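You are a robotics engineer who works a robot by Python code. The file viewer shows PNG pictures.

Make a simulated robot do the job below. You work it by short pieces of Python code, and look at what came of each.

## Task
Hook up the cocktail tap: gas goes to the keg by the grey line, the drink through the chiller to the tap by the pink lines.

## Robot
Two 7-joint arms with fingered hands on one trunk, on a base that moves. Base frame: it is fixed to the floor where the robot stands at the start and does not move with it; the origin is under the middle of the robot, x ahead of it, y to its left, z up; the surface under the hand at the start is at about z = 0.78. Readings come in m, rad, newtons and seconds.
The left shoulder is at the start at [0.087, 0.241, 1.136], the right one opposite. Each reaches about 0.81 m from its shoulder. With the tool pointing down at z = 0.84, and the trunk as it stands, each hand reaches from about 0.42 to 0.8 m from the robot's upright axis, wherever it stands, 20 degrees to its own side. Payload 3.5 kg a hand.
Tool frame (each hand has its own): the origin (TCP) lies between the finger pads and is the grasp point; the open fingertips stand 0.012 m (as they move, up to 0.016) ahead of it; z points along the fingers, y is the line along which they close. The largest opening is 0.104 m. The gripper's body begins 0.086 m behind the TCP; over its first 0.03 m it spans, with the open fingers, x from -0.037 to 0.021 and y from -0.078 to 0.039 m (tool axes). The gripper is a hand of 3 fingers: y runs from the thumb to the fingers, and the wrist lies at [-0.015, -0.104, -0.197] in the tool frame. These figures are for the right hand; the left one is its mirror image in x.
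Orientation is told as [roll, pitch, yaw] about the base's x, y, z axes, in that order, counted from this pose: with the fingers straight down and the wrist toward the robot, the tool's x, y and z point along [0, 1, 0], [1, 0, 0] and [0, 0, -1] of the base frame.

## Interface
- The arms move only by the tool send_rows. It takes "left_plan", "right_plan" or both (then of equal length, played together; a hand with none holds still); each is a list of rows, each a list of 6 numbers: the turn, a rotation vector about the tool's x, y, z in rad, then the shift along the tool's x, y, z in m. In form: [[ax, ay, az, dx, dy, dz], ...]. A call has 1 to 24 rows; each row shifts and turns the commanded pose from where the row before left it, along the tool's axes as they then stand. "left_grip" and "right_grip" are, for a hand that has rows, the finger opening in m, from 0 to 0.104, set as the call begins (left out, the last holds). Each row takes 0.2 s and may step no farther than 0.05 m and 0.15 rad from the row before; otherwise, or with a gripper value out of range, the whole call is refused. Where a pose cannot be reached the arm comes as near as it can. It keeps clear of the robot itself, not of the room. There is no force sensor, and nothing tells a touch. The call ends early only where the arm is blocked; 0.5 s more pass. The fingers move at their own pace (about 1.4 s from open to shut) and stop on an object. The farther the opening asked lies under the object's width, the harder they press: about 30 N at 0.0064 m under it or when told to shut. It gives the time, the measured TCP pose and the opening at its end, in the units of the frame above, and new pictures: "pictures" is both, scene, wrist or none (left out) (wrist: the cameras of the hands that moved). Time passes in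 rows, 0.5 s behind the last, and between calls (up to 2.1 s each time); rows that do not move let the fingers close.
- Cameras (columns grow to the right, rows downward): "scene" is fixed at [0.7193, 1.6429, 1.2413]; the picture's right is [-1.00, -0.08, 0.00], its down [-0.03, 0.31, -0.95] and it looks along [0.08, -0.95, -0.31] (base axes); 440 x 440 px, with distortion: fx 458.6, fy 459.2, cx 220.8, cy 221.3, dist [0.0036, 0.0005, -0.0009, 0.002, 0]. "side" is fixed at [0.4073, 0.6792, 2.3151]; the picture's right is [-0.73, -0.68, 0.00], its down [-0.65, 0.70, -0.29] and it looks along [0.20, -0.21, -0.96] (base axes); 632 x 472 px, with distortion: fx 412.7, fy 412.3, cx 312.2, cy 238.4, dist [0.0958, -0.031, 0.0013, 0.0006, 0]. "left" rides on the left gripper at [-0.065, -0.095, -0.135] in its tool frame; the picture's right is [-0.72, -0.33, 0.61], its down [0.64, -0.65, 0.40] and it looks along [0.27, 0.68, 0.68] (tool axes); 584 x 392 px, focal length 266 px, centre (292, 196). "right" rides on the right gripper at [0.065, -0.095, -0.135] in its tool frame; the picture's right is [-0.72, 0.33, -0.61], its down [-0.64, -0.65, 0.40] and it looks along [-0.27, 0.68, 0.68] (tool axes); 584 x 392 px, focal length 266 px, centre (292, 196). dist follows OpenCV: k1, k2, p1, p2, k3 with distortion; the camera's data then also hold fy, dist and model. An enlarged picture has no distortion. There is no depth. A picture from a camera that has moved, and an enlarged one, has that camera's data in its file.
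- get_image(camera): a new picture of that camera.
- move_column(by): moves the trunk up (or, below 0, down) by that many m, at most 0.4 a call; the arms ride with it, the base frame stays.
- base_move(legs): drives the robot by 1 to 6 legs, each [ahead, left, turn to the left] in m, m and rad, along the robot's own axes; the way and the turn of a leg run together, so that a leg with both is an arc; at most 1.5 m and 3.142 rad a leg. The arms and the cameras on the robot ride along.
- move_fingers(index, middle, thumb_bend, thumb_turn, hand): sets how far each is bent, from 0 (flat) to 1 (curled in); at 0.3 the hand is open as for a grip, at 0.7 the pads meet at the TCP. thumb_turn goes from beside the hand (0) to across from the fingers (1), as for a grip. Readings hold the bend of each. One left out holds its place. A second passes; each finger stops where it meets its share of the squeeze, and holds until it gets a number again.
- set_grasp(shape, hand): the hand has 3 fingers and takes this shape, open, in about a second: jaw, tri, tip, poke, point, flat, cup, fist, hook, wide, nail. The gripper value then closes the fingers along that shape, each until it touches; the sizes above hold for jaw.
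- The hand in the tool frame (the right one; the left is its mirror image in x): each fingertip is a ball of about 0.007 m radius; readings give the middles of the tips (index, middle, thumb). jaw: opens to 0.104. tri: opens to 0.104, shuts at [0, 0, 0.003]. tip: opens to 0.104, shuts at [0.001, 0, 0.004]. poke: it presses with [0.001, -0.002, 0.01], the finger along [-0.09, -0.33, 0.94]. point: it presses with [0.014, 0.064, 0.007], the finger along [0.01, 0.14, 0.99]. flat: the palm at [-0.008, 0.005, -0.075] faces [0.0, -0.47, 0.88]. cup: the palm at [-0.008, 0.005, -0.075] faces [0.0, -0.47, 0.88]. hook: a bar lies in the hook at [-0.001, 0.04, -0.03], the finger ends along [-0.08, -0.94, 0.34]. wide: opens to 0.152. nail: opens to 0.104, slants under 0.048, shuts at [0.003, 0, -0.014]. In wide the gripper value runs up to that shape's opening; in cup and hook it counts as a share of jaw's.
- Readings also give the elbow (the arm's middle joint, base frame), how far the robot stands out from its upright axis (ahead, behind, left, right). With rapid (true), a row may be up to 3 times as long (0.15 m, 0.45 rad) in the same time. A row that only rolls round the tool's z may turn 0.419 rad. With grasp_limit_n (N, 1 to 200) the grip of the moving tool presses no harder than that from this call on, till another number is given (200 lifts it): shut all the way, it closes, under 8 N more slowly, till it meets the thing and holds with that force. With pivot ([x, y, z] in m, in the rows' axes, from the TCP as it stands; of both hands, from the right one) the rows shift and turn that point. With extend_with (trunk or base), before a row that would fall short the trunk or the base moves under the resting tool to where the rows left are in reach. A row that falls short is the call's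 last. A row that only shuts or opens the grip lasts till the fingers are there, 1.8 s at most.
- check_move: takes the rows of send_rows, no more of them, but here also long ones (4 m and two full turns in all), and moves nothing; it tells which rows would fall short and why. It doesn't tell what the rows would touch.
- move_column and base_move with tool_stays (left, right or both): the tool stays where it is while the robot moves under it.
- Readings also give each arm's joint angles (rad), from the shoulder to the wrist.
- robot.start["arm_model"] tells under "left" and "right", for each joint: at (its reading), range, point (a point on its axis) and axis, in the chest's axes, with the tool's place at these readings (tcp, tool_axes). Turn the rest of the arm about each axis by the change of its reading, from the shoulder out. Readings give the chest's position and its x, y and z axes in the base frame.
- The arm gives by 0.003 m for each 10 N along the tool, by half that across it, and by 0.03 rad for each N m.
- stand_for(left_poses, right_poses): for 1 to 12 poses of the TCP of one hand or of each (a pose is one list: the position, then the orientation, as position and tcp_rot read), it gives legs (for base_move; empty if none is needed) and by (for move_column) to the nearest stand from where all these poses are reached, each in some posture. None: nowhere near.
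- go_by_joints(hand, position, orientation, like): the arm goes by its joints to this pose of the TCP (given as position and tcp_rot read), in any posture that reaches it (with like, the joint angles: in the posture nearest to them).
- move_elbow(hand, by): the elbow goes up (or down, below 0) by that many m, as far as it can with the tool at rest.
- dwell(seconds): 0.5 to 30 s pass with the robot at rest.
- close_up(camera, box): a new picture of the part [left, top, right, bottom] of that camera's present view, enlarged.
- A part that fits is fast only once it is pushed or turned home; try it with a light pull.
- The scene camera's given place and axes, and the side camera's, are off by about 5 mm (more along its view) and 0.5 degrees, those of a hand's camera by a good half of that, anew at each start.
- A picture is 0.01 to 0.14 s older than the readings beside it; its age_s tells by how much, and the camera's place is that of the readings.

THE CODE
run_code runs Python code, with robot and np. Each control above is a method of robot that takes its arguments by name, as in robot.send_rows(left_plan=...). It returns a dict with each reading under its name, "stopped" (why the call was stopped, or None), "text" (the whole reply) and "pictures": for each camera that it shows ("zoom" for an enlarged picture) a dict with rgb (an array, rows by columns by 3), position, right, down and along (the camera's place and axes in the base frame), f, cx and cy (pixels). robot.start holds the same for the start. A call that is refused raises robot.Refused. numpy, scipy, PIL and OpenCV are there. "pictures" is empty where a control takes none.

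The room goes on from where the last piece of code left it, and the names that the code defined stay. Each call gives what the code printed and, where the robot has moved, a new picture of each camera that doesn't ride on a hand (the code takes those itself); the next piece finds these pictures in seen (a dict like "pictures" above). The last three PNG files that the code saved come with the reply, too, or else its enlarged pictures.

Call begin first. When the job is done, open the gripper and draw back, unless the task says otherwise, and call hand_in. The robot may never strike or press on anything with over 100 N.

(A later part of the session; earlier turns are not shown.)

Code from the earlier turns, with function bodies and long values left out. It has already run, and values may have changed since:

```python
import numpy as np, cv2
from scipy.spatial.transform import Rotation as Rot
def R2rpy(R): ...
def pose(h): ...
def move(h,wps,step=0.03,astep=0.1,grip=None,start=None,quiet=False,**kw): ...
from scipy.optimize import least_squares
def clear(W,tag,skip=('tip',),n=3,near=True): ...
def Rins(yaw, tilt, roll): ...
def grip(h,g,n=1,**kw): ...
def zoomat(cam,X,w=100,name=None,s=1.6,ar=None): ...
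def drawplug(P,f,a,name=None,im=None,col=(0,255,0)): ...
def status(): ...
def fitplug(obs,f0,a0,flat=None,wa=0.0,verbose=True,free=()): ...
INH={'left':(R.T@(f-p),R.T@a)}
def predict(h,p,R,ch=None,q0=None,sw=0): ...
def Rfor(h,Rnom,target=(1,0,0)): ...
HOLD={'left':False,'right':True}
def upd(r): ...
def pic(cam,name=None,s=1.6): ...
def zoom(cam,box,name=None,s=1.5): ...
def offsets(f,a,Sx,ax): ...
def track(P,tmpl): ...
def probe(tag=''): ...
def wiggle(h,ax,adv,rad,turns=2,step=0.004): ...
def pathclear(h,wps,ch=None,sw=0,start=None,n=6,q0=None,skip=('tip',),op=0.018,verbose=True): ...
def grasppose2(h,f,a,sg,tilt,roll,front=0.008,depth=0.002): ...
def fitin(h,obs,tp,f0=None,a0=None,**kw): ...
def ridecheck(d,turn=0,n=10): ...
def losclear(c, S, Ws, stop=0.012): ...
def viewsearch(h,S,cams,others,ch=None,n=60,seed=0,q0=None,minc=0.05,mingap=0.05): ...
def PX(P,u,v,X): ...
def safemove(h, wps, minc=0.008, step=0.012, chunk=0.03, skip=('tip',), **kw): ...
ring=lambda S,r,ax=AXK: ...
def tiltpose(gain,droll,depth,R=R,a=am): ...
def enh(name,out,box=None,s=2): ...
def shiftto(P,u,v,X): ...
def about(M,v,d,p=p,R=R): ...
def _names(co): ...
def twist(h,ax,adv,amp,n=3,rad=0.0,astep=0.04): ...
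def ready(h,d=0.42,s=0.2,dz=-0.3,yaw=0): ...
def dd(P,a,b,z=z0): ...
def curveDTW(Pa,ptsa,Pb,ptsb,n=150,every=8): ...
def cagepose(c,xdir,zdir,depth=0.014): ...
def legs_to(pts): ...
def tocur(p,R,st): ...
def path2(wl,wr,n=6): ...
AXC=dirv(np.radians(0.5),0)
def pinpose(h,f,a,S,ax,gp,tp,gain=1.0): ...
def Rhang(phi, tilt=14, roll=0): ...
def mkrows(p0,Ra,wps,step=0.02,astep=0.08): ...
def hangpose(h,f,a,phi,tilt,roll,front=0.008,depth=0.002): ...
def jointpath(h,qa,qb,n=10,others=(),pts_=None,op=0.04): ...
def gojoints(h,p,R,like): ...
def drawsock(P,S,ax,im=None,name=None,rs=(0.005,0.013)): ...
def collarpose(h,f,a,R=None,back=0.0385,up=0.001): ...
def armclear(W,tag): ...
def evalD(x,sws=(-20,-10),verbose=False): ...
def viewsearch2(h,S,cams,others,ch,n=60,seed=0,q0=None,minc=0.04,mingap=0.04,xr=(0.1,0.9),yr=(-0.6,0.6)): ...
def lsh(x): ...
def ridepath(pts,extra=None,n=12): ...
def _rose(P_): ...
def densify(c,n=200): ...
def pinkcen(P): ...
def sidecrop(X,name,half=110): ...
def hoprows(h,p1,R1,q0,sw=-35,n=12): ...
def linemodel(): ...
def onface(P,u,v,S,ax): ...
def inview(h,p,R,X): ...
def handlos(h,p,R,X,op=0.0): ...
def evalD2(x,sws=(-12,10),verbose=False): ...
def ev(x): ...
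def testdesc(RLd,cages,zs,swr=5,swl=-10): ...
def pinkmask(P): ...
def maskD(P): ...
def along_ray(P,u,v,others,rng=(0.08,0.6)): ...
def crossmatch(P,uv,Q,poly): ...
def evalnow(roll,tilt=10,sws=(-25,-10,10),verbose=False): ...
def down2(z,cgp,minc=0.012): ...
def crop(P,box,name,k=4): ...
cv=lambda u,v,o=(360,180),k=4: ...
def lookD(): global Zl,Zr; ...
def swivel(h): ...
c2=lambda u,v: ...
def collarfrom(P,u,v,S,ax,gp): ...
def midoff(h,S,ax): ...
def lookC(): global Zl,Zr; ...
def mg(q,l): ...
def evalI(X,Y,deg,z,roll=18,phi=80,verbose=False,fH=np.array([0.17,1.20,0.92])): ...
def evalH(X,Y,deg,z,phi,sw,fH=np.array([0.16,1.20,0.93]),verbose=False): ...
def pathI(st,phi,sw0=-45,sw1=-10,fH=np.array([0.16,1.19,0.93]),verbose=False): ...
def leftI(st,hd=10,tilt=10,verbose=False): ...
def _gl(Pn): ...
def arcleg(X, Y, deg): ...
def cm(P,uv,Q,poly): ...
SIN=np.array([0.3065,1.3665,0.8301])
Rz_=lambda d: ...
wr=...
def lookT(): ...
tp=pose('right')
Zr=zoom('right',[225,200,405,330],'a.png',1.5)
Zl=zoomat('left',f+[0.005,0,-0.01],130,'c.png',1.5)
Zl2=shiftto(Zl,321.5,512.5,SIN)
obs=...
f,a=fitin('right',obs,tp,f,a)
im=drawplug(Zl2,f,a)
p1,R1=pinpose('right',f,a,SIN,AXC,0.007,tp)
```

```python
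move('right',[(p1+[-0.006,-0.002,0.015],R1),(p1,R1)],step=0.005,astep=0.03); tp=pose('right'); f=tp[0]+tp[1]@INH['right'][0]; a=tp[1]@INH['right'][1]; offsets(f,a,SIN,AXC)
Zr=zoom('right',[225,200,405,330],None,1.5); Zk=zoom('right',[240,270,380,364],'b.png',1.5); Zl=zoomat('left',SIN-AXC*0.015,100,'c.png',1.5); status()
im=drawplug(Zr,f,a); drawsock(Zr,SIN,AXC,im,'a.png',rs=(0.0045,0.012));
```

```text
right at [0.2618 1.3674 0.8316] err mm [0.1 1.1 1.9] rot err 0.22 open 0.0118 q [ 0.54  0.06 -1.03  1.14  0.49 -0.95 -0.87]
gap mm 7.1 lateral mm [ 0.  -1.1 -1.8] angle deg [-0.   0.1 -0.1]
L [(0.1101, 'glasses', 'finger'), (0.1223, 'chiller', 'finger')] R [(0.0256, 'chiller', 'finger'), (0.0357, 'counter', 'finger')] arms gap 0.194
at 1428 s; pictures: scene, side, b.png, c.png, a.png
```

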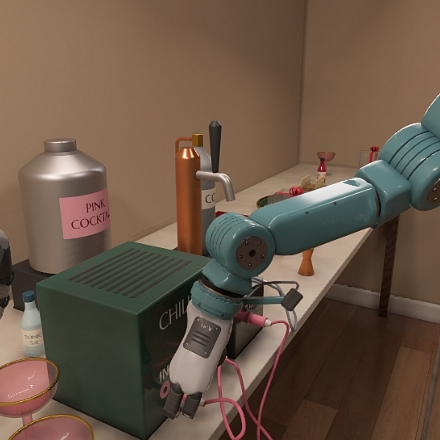

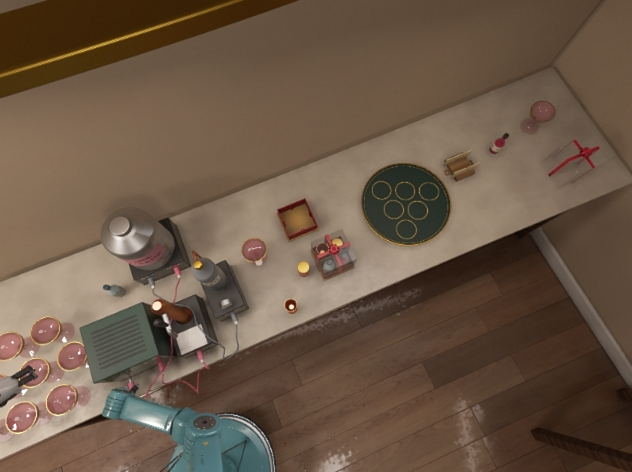

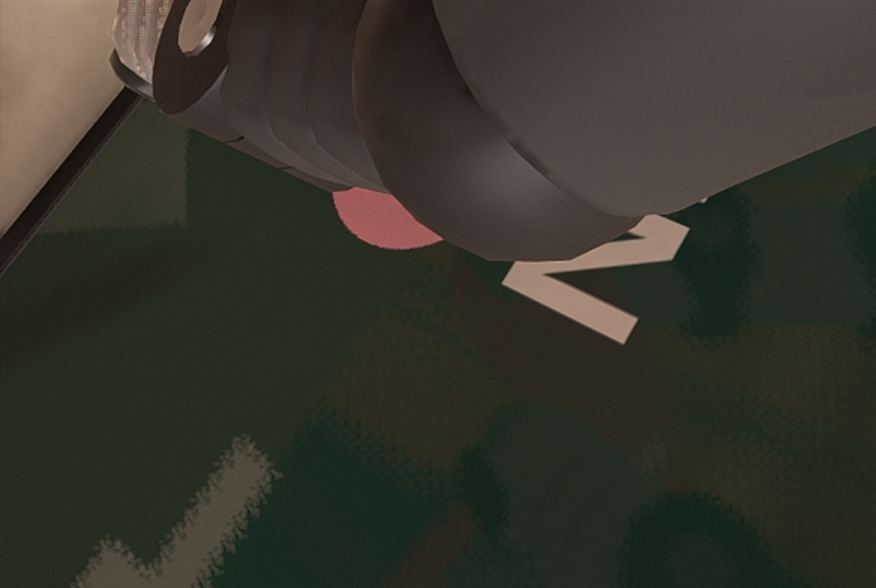

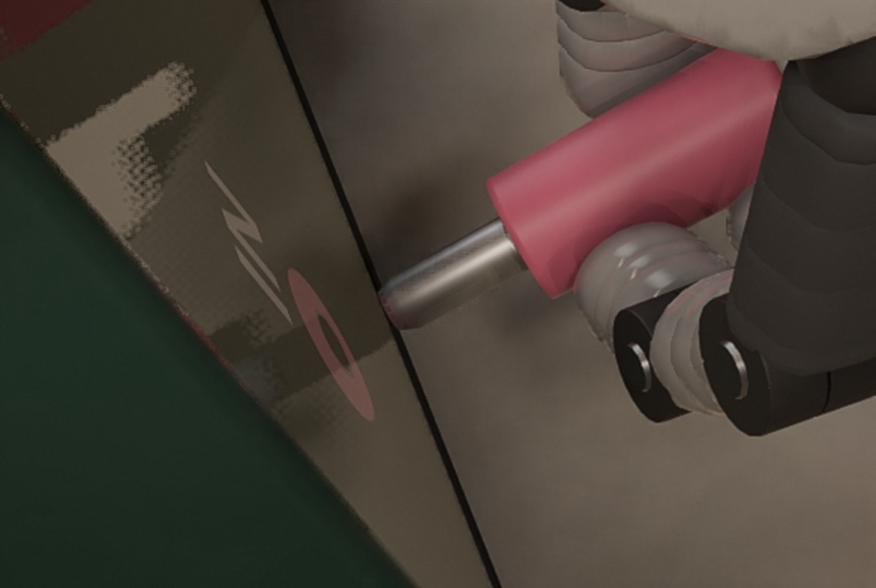

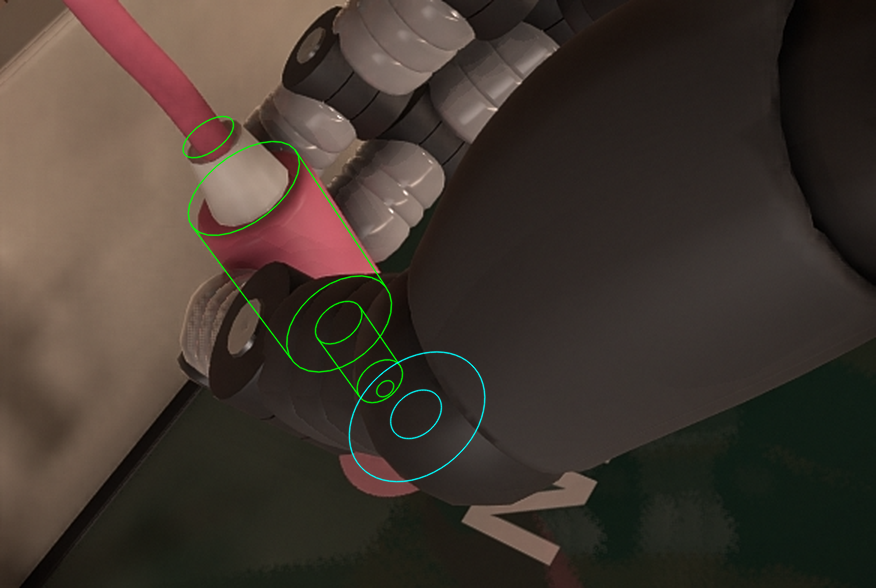

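```python
def ringfit(P,pts,S,ax,r=0.012):
    Q=np.array([onface(P,u,v,S,ax) for u,v in pts]); e1=np.cross([0,0,1],ax); e2=np.array([0,0,1.])
    s=least_squares(lambda x:(np.linalg.norm(Q-(S+x[0]*e1+x[1]*e2),axis=1)-r)*1000,[0,0]); return S+s.x[0]*e1+s.x[1]*e2,s.fun.round(2)
def arcpts(P):
    im=P['rgb'].astype(float); m=((im[...,0]>im[...,1]*1.5)&(im[...,0]>110)).astype(np.uint8); n,lab,st,_=cv2.connectedComponentsWithStats(m); m=lab==1+st[1:,4].argmax()
    cs=max(cv2.findContours(m.astype(np.uint8),cv2.RETR_EXTERNAL,cv2.CHAIN_APPROX_NONE)[0],key=len)[:,0]; c=cs.mean(0); out=[]
    for u,v in cs[::4]:
        d=np.array([u,v])-c; d=d/np.linalg.norm(d); w=(np.array([u,v])+d*4).round().astype(int)
        if im[w[1],w[0],0]<55 and im[w[1],w[0],1]>=im[w[1],w[0],0]*0.85 and d[1]>-0.35: out.append(((u+0.5+d[0]*0.5)*P['_s']-0.5,(v+0.5+d[1]*0.5)*P['_s']-0.5))
    return out
pts=arcpts(Zk); print(np.round(pts).tolist())
Sx,rs=ringfit(Zk,pts,SIN,AXC); print(Sx,rs)
NF={'Nb':onface(Zk,502,283,SIN,AXC)-Sx,'Nt':onface(Zk,624,345,SIN,AXC)-Sx}; print(NF)
Zl2=shiftto(Zl,331,345,Sx)
obs=[(Zl2,'p',397,279),(Zl2,'p',495,220),(Zl2,'p',417,327),(Zl2,'p',524,269),(Zl2,'b',500,171),(Zl2,'b',712,52),(Zl2,'fc',487,183),(Zl2,'fc',553,298),(Zl2,'b',570,292),(Zl2,'b',725,208),
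     (Zr,-0.040,215,141),(Zr,'b',314,171),(Zr,'b',379,271),(Zr,'b',200,239),(Zr,'b',218,266)]
f,a=fitin('right',obs,tp,f,a); offsets(f,a,Sx,AXC)
im=drawplug(Zr,f,a); drawsock(Zr,Sx,AXC,im,'a.png',rs=(0.0045,0.012)); im=drawplug(Zl2,f,a); drawsock(Zl2,Sx,AXC,im,'b.png',rs=(0.0045,0.012));
```

```text
[[336.0, 204.0], [337.0, 210.0], [340.0, 216.0], [345.0, 222.0], [349.0, 228.0], [354.0, 233.0], [360.0, 238.0], [366.0, 241.0], [372.0, 244.0], [378.0, 245.0], [384.0, 247.0], [390.0, 247.0], [397.0, 248.0], [403.0, 248.0], [409.0, 247.0], [415.0, 247.0], [421.0, 245.0], [427.0, 244.0], [433.0, 242.0], [439.0, 241.0]]
[0.3065 1.3638 0.83  ] [-0.05  0.02  0.01 -0.05 -0.    0.03  0.04  0.01  0.05  0.01  0.02 -0.08  0.04  0.04 -0.1  -0.   -0.05 -0.05 -0.    0.09]
{'Nb': array([ 0.0001, -0.0096,  0.0187]), 'Nt': array([ 0.0001, -0.0098,  0.0346])}
face [0.2825 1.364  0.8313] axis [ 0.9998  0.0146 -0.0106] heading 0.8 elev -0.6 rms mm 0.25 shift []
in hand (array([-0.0188, -0.0043,  0.0083]), array([-0.9358, -0.0403,  0.3502]))
right along [-25.2934 -10.3154 -19.0368] above axis [-5.9022  0.8724 -1.0006] radial [15.5725 14.7423 12.8277]
gap mm 7.5 lateral mm [-0.   0.5  1.1] angle deg [ 0.  -0.6 -0.3]
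at 1428 s; pictures: a.png, b.png
```

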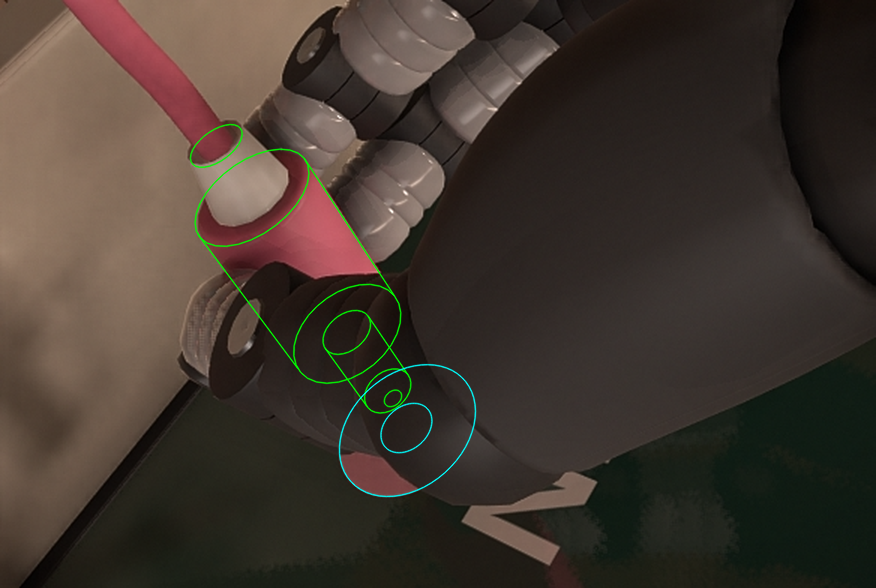

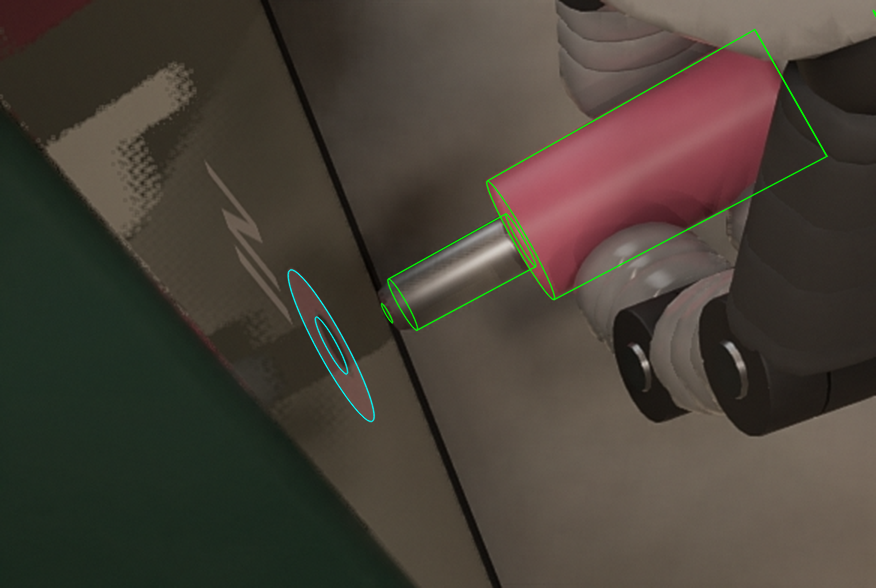

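```python
p0,R0_=pose('right'); move('right',[(p0+AXC*0.005+[0,-0.0004,-0.0008],R0_)],step=0.002)
tp=pose('right'); f=tp[0]+tp[1]@INH['right'][0]; a=tp[1]@INH['right'][1]
Zr=zoom('right',[225,200,405,330],None,1.5); Zk=zoom('right',[240,270,380,364],'b.png',1.5); Zl=zoomat('left',SIN-AXC*0.015,100,'c.png',1.5)
pts=arcpts(Zk); Sx,rs=ringfit(Zk,pts,SIN,AXC); print(Sx,np.abs(rs).max()); offsets(f,a,Sx,AXC)
im=drawplug(Zr,f,a); drawsock(Zr,Sx,AXC,im,'a.png',rs=(0.0045,0.012));
```

```text
right at [0.2669 1.3673 0.8319] err mm [-0.1 -0.2 -1.1] rot err 0.06 open 0.0118 q [ 0.55  0.05 -1.03  1.11  0.51 -0.94 -0.89]
[0.3065 1.3639 0.8294] 2.15
gap mm 2.4 lateral mm [-0.   0.2  2. ] angle deg [ 0.  -0.6 -0.3]
at 1429 s; pictures: scene, side, b.png, c.png, a.png
```

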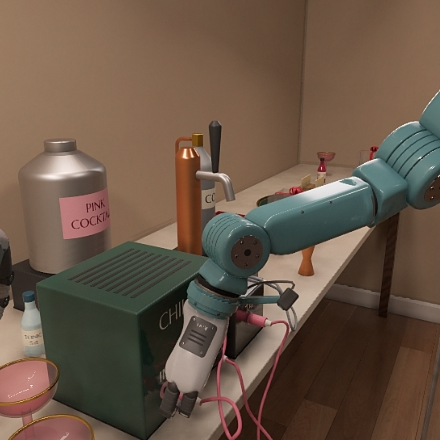

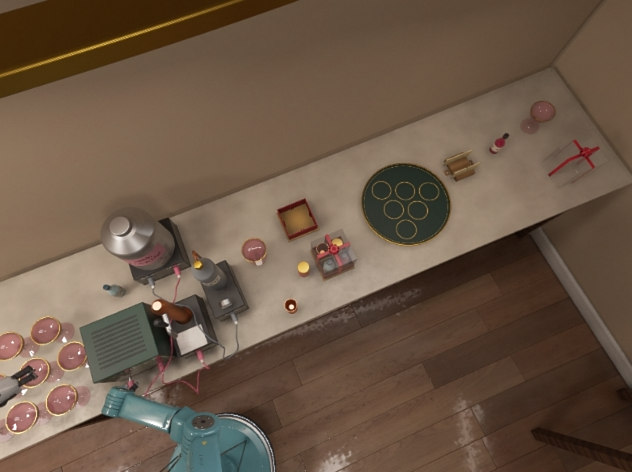

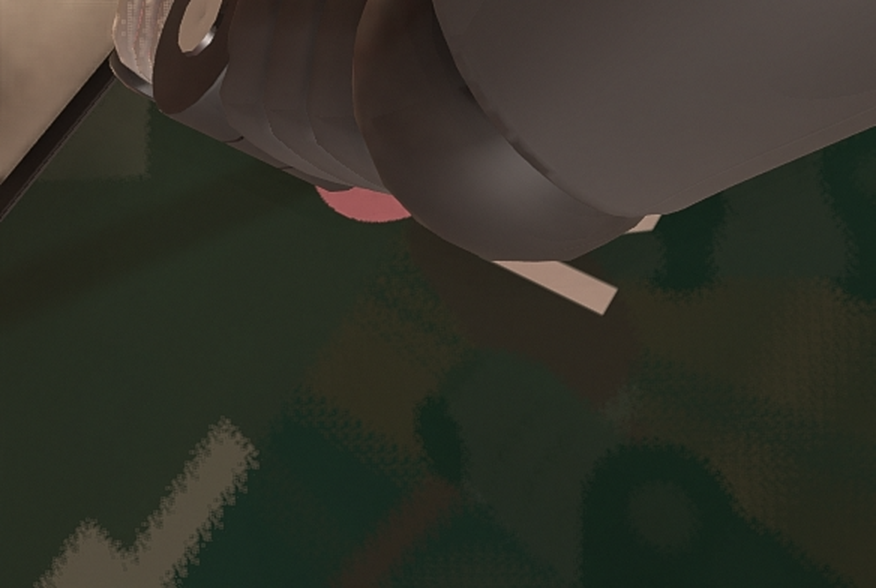

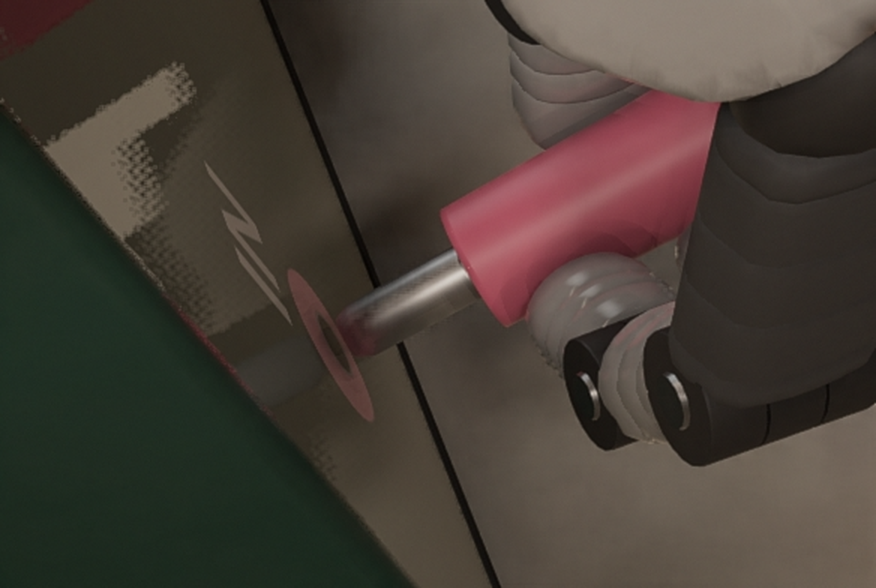

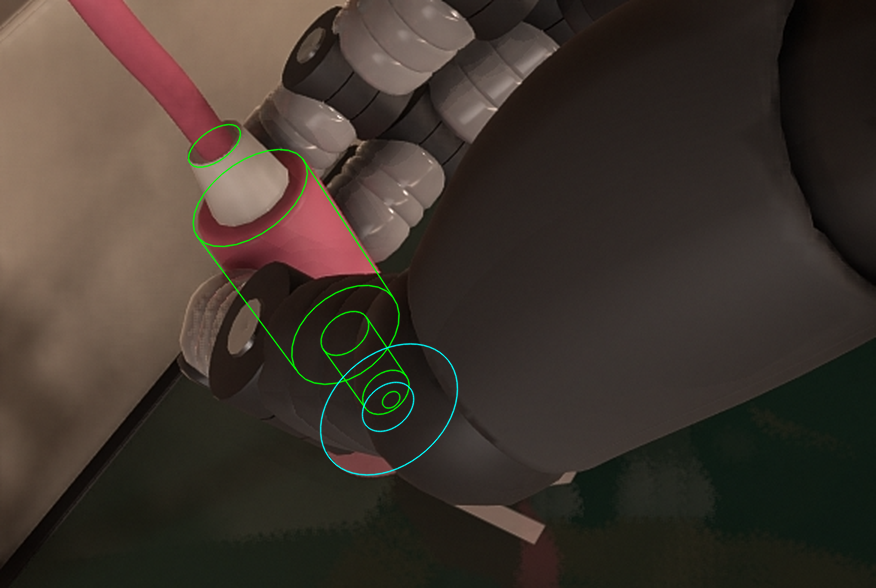

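```python
Sx=onface(Zk,604,315,SIN,AXC)-NF['Nt']; print(Sx)
Zl2=shiftto(Zl,331,345,Sx)
obs=[(Zl2,'p',352,306),(Zl2,'p',450,250),(Zl2,'p',372,354),(Zl2,'p',478,297),(Zl2,'b',455,200),(Zl2,'b',645,95),(Zl2,'fc',441,212),(Zl2,'fc',507,327),(Zl2,'b',523,320),(Zl2,'b',675,237),
     (Zr,-0.040,215,141),(Zr,'b',314,171),(Zr,'b',379,271),(Zr,'b',200,239),(Zr,'b',218,266)]
f,a=fitplug(obs,f,a); offsets(f,a,Sx,AXC)
f_,a_=fitplug(obs+[(Zr,-0.040,215,141)]*3,f,a); offsets(f_,a_,Sx,AXC)
crop(Zl,(260,220,500,430),'c.png',3)
```

```text
[0.3065 1.364  0.8303]
face [0.2883 1.3645 0.8311] axis [ 0.9999  0.0156 -0.0044] heading 0.9 elev -0.3 rms mm 0.26 shift []
gap mm 1.7 lateral mm [-0.   0.8  0.7] angle deg [ 0.  -0.3 -0.4]
face [0.2881 1.3644 0.8311] axis [ 1.      0.0088 -0.0032] heading 0.5 elev -0.2 rms mm 0.25 shift []
gap mm 1.9 lateral mm [-0.   0.6  0.7] angle deg [ 0.  -0.2 -0. ]
at 1429 s; pictures: c.png
```

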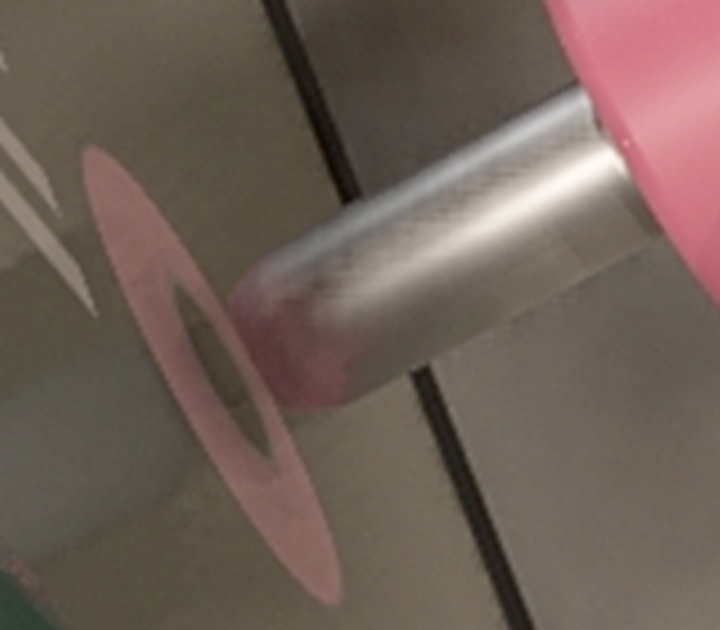

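```python
INH['right']=(tp[1].T@(f_-tp[0]),tp[1].T@a_)
p0,R0_=pose('right'); pIns0=p0.copy()
move('right',[(p0+AXC*0.0012+[0,-0.0005,-0.0005],R0_),(p0+AXC*0.007+[0,-0.0005,-0.0005],R0_)],step=0.0012,astep=0.02); status()
def lookI(box=[225,200,405,330]):
    global Zr,Zl
    Zr=zoom('right',box,'b.png',1.5); Zl=zoomat('left',SIN-AXC*0.015,100,'c.png',1.5)
lookI()
```

```text
right at [0.272  1.3678 0.8316] err mm [ 1.9 -1.  -0.2] rot err 0.08 open 0.0118 q [ 0.57  0.04 -1.03  1.07  0.52 -0.92 -0.91]
L [(0.1102, 'glasses', 'finger'), (0.1223, 'chiller', 'finger')] R [(0.0153, 'chiller', 'finger'), (0.0357, 'counter', 'finger')] arms gap 0.187
at 1430 s; pictures: scene, side, b.png, c.png
```

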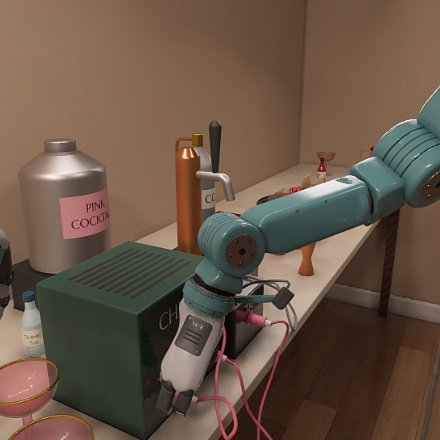

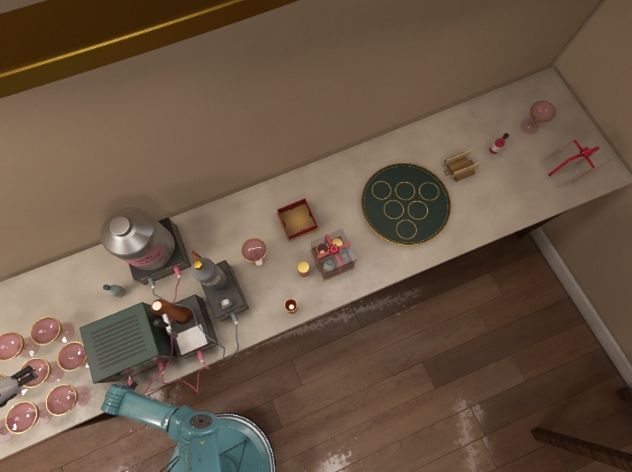

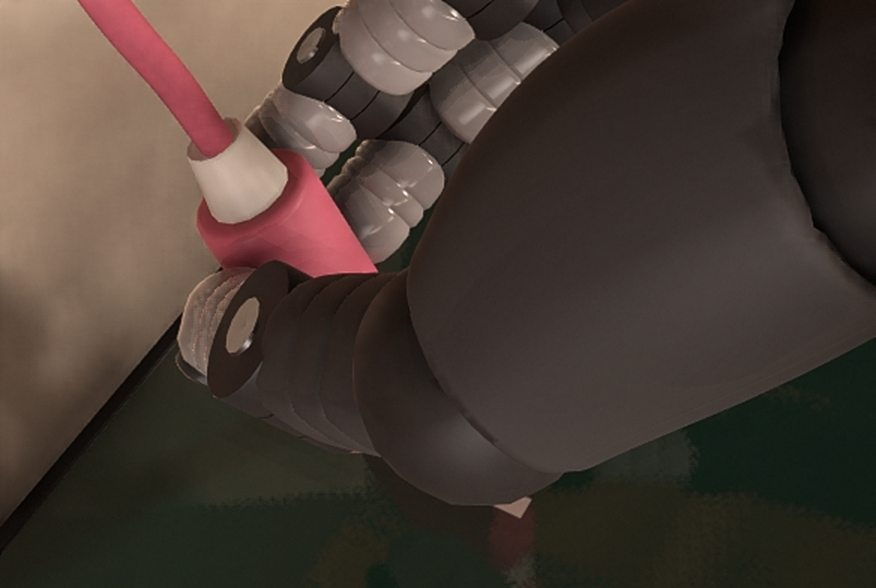

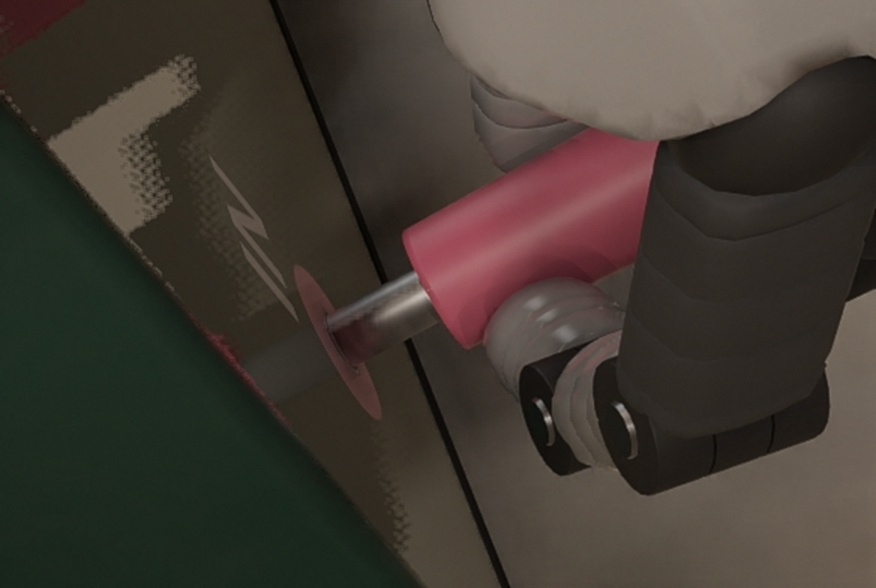

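```python
p0,R0_=pose('right')
move('right',[(p0+AXC*0.002,R0_)],step=0.001,astep=0.02,quiet=True)
twist('right',AXC,0.003,2.0,n=2); status(); lookI(); print((pose('right')[0]-pIns0)*1000)
```

```text
twist 0.003 2.0 moved [ 3.  -0.8  0.8] at [0.2776 1.3667 0.8324] 0.0126 [[0.0063, 0.0112, 0.005], [-0.0101, 0.0108, 0.0039], [-0.0003, -0.0162, 0.0018]]
L [(0.111, 'glasses', 'finger'), (0.1231, 'chiller', 'finger')] R [(0.0098, 'chiller', 'finger'), (0.0364, 'counter', 'finger')] arms gap 0.185
[10.6748 -0.5565  0.5   ]
at 1433 s; pictures: scene, side, b.png, c.png
```

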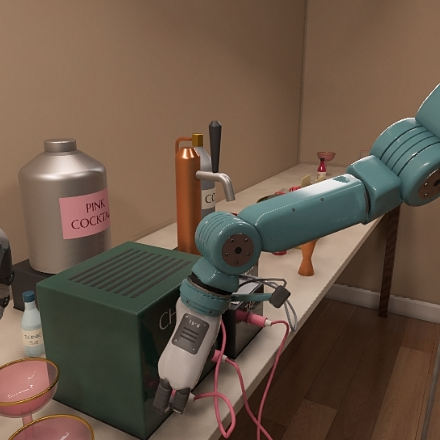

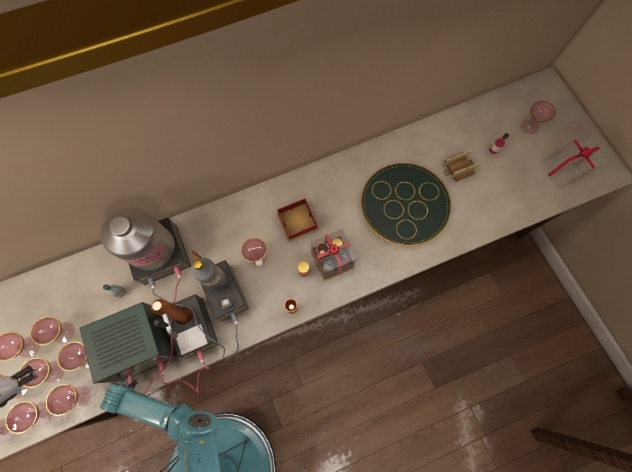

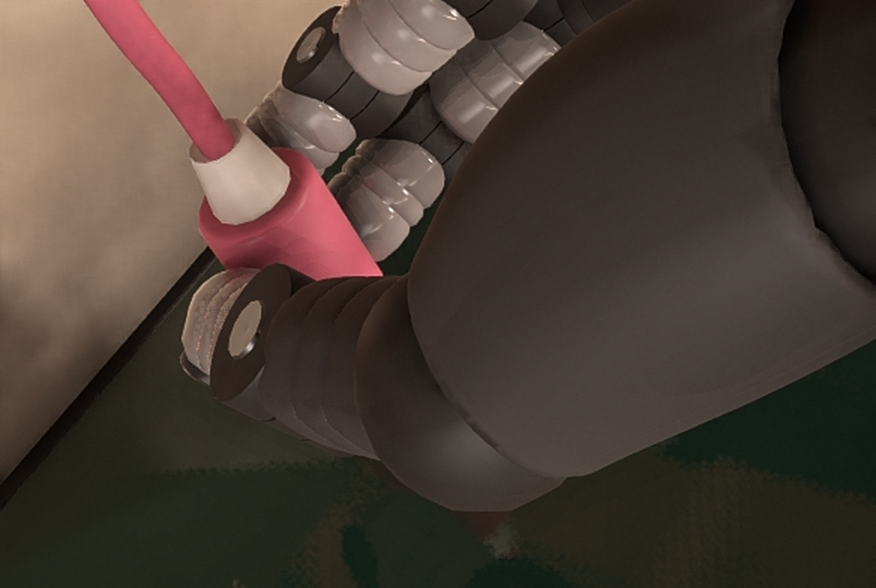

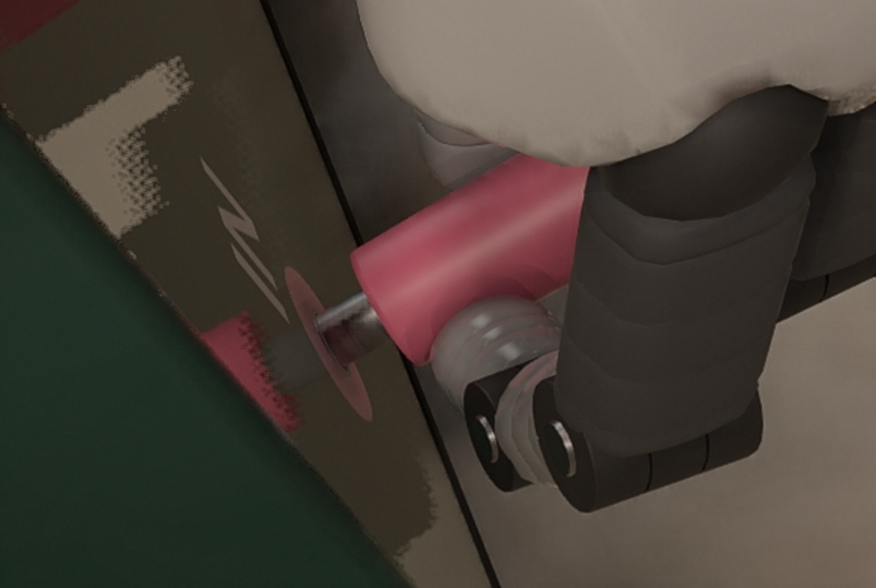

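```python
twist('right',AXC,0.0035,2.0,n=2); status(); lookI(); print((pose('right')[0]-pIns0)*1000)
```

```text
twist 0.0035 2.0 moved [1.7 2.2 0.2] at [0.2793 1.3689 0.8326] 0.0129 [[0.0063, 0.0112, 0.005], [-0.0101, 0.0108, 0.0039], [0.0014, -0.0162, 0.0026]]
L [(0.1111, 'glasses', 'finger'), (0.1229, 'chiller', 'finger')] R [(0.0081, 'chiller', 'finger'), (0.0367, 'counter', 'finger')] arms gap 0.182
[12.4183  1.6571  0.7   ]
at 1435 s; pictures: scene, side, b.png, c.png
```

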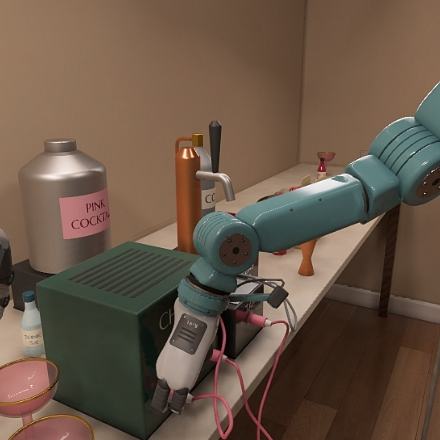

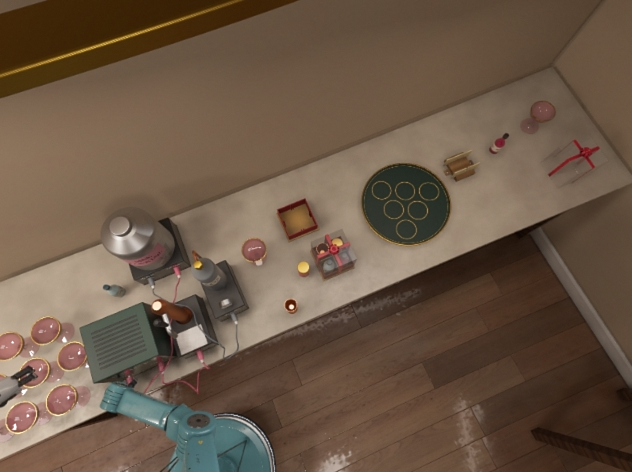

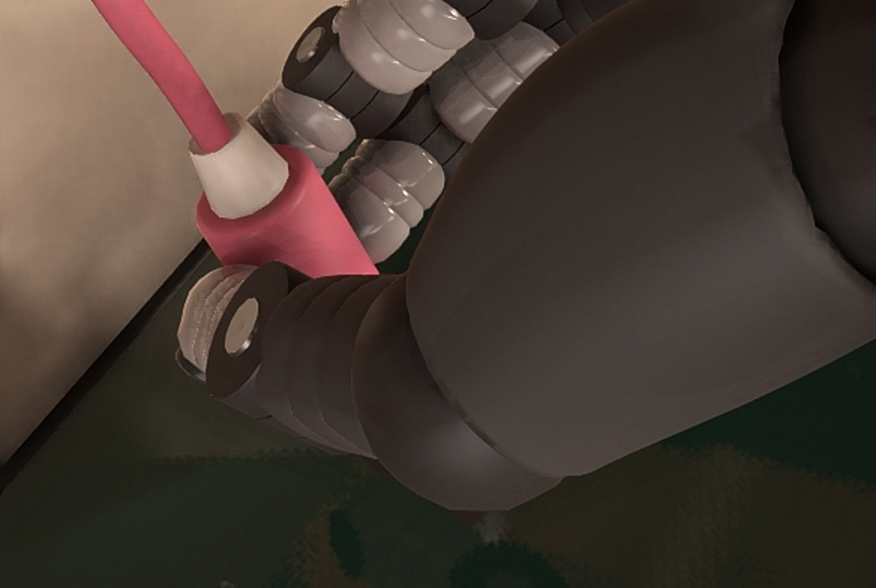

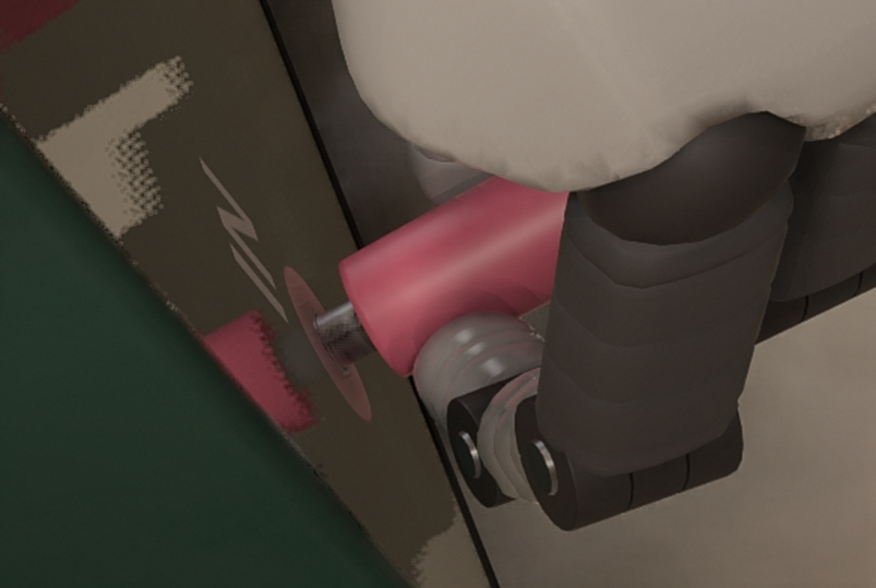

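```python
p0,R0_=pose('right'); RIi=R0_.copy()
move('right',[(p0-AXC*0.002+[0,-0.0005,0],R0_)],step=0.0015,quiet=True)
HOLD['right']=False
grip('right',0.032,n=1)
Zl=zoomat('left',SIN-AXC*0.015,100,'a.png',1.5)
p0,_=pose('right')
move('right',[(p0+[-0.005,0.003,0.018],RIi),(p0+[-0.018,0.003,0.042],RIi)],step=0.006); status()
upd(robot.set_grasp(shape='tip',hand='right')); grip('right',0.028,n=4)
Zr=zoom('right',[200,190,400,324],'b.png'); Zl=zoomat('left',SIN-AXC*0.025,110,'c.png',1.5)
```

```text
right open 0.033 tips [[0.0057, 0.0231, 0.004], [-0.012, 0.0231, 0.0029], [0.0003, -0.0238, 0.0018]] bend [0.58, 0.58, 0.56, 1.0]
right at [0.2631 1.3696 0.8741] err mm [-0.9  1.6 -0.7] rot err 0.23 open 0.0302 q [ 0.56  0.1  -1.02  1.3   0.49 -1.08 -0.82]
L [(0.1108, 'glasses', 'finger'), (0.1231, 'chiller', 'finger')] R [(0.0243, 'chiller', 'finger'), (0.0781, 'counter', 'finger')] arms gap 0.172
right open 0.0295 tips [[0.0011, 0.0211, 0.0037], [-0.0096, -0.0043, -0.0468], [-0.0002, -0.0226, 0.0035]] bend [0.59, 0.93, 0.59, 1.0]
at 1443 s; pictures: scene, side, a.png, b.png, c.png
```

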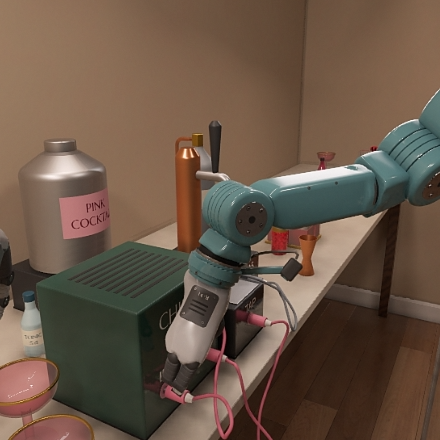

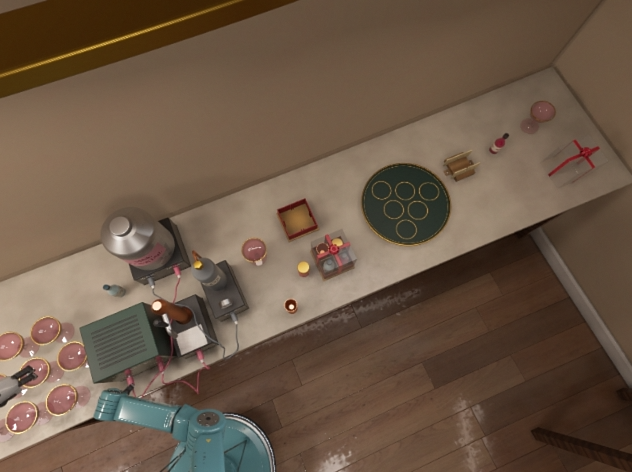

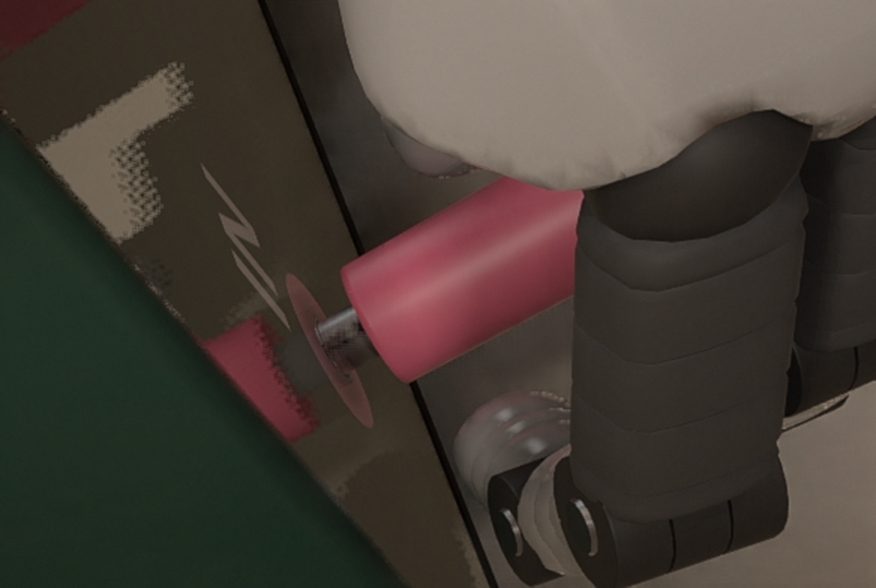

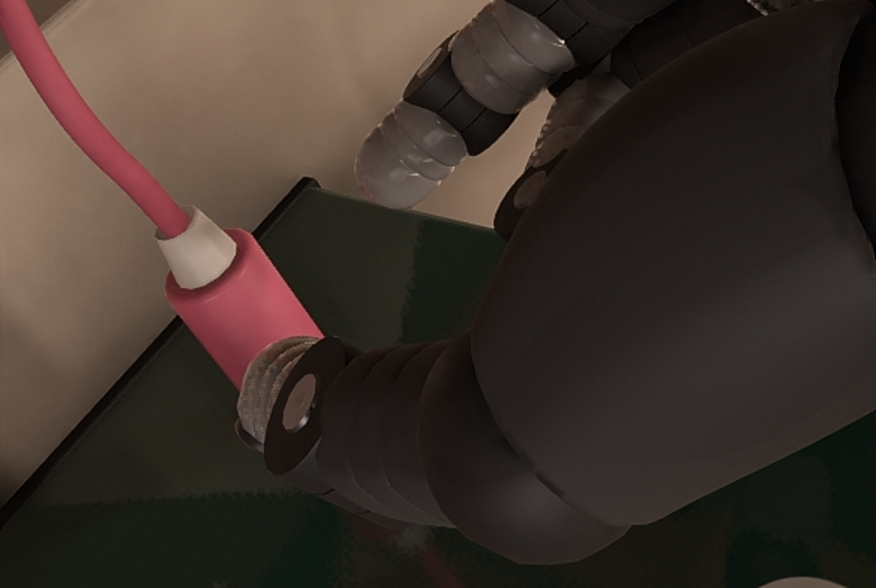

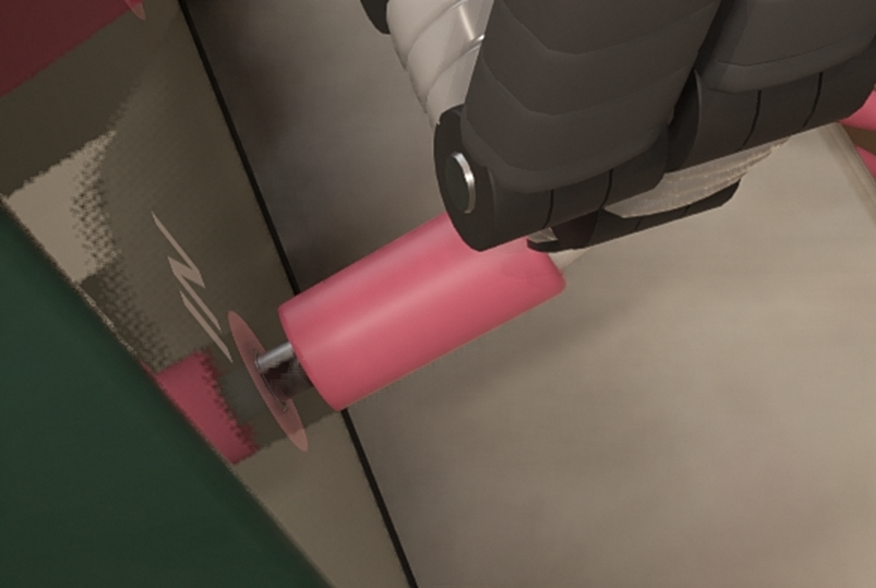

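```python
Zl2=shiftto(Zl,268.5,381,Sx)
obs=[(Zl2,'b',292,298),(Zl2,'b',438,216),(Zl2,'b',354,404),(Zl2,'b',552,297),(Zl2,'fc',279,309),(Zl2,'fc',337,410),(Zl2,'rc',566,285),
     (Zr,-0.040,178,222),(Zr,'b',257,243),(Zr,'b',320,332),(Zr,'b',169,299),(Zr,'b',236,384)]
f,a=fitplug(obs,Sx-AXC*0.006,AXC); print('gap',(Sx-f)@AXC,'pin mid offset',((f+a*0.011)-(Sx+AXC*0.005))*1000)
f2,a2=collarfrom(Zr,178,222,Sx,AXC,(Sx-f)@AXC); print(f-a*0.0385,f2-a2*0.0385,Sx-AXC*0.0445)
Rc=Rfor('right',Rins(90,14,18),AXC) if False else Rot.from_euler('y',5,degrees=True).as_matrix()@Rz_(-2)@RIi
print(np.degrees(R2rpy(Rc)))
pc,Rc=collarpose('right',(f+f2)/2,(a+a2)/2,Rc,up=0.0); zt=Rc@np.array([0,0,1.]); zt[0]=0; zt/=np.linalg.norm(zt); pc=pc-zt*0.0012; print(pc)
for d in (0,0.016):
    q,err,W,tag=predict('right',pc+AXC*d,Rc,None,None,-50); print(q.round(2),err,clear(W,tag,skip=('tip','finger','thumb'),n=2),clear(W,tag,skip=(),n=2))
move('right',[(pc-zt*0.025,Rc),(pc,Rc)],step=0.005,astep=0.03); status()
Zr=zoom('right',[240,190,400,310],'b.png',1.5); Zl=zoomat('left',SIN-AXC*0.025,110,'c.png',1.5); print(midoff('right',Sx,AXC))
```

```text
face [0.3003 1.3643 0.8311] axis [ 1.      0.0017 -0.0075] heading 0.1 elev -0.4 rms mm 0.32 shift []
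gap 0.006255477632510015 pin mid offset [-0.2587  0.3056  0.6953]
[0.2618 1.3642 0.8314] [0.2618 1.365  0.8296] [0.262  1.3636 0.8303]
[-13.8296  17.7883  93.127 ]
[0.2613 1.3667 0.8349]
[ 0.61  0.05 -1.08  1.07  0.63 -0.97 -0.85] 2.517423791468268e-06 [(0.0288, 'chiller', 'flange'), (0.0847, 'glasses', 'palm')] [(0.025, 'chiller', 'tip'), (0.0375, 'counter', 'tip')]
[ 0.64  0.02 -1.06  0.98  0.66 -0.95 -0.9 ] 2.932435603263124e-06 [(0.014, 'chiller', 'flange'), (0.0787, 'glasses', 'palm')] [(0.009, 'chiller', 'tip'), (0.0375, 'counter', 'tip')]
right at [0.2607 1.3676 0.8342] err mm [ 0.6 -0.9  0.7] rot err 0.5 open 0.0292 q [ 0.57  0.03 -1.    1.07  0.57 -1.01 -0.89]
L [(0.1109, 'glasses', 'finger'), (0.1231, 'chiller', 'finger')] R [(0.026, 'chiller', 'finger'), (0.0389, 'counter', 'finger')] arms gap 0.187
(np.float64(-45.3), array([-0. ,  2.3,  0.7]))
at 1445 s; pictures: scene, side, b.png, c.png
```

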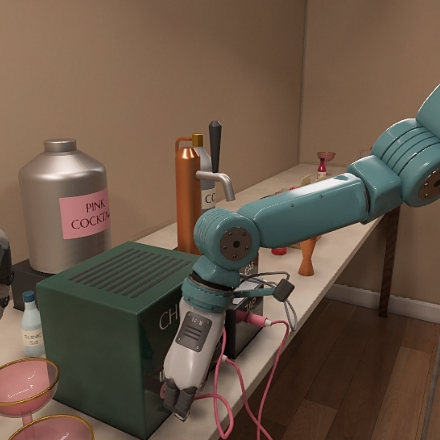

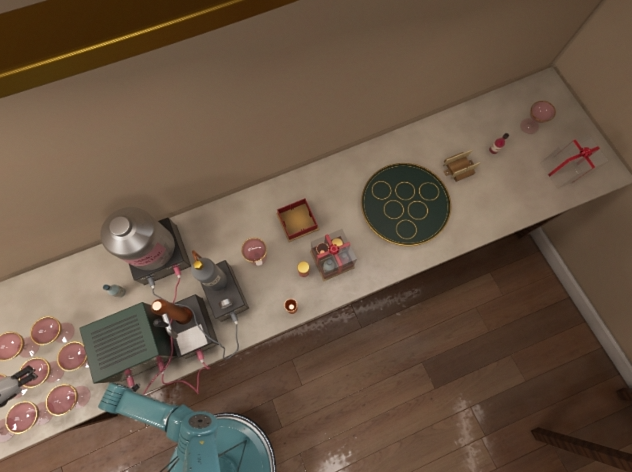

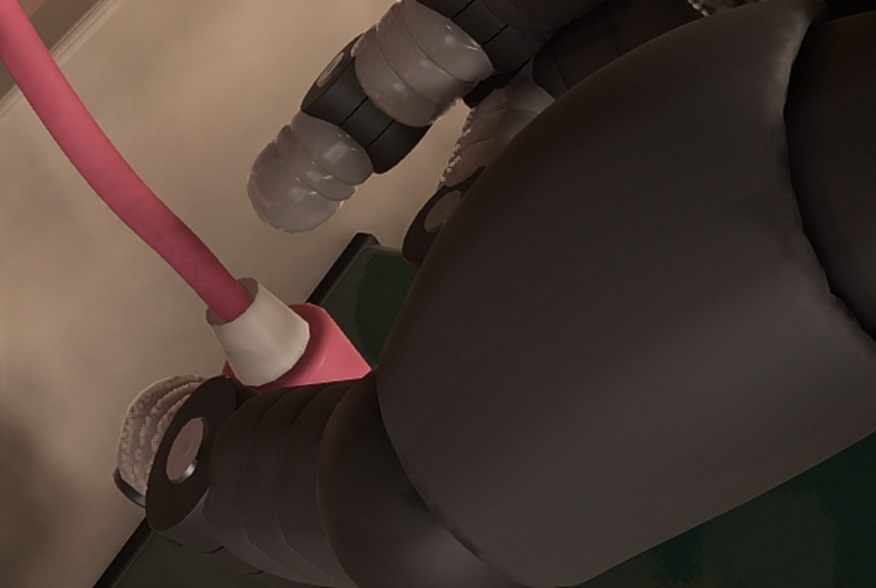

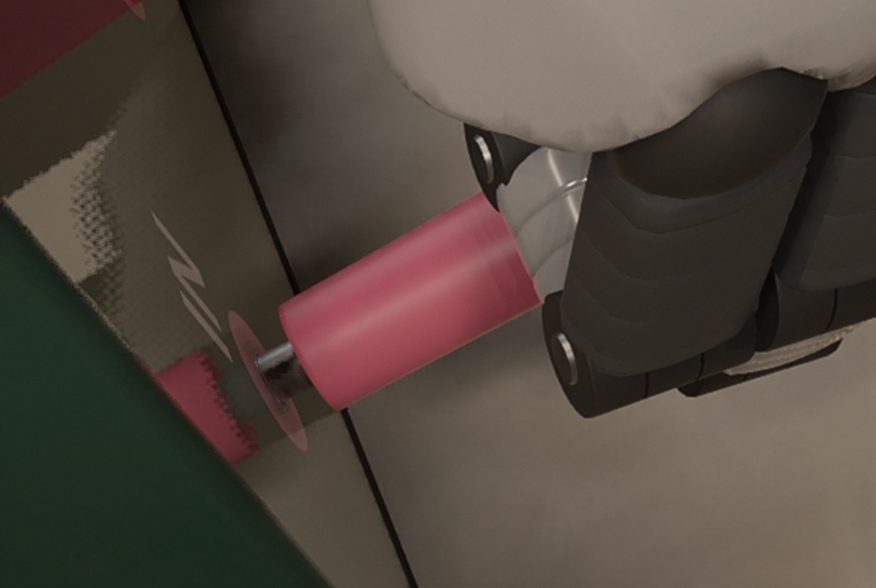

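```python
p0,R0_=pose('right'); move('right',[(p0+[0.0003,-0.0003,0.0009],R0_)],step=0.002,quiet=True)
grip('right',0.0,n=5,grasp_limit_n=10); print(pose('right')[0],midoff('right',Sx,AXC))
Zr=zoom('right',[240,190,400,310],'b.png',1.5); Zl=zoomat('left',SIN-AXC*0.025,110,'c.png',1.5)
```

```text
right open 0.0031 tips [[0.0011, 0.0082, 0.0034], [-0.0082, -0.003, -0.0566], [0.0, -0.0112, 0.0036]] bend [0.68, 0.99, 0.68, 1.0]
[0.2602 1.3669 0.835 ] (np.float64(-45.9), array([-0. ,  0.8,  1.8]))
at 1448 s; pictures: scene, side, b.png, c.png
```

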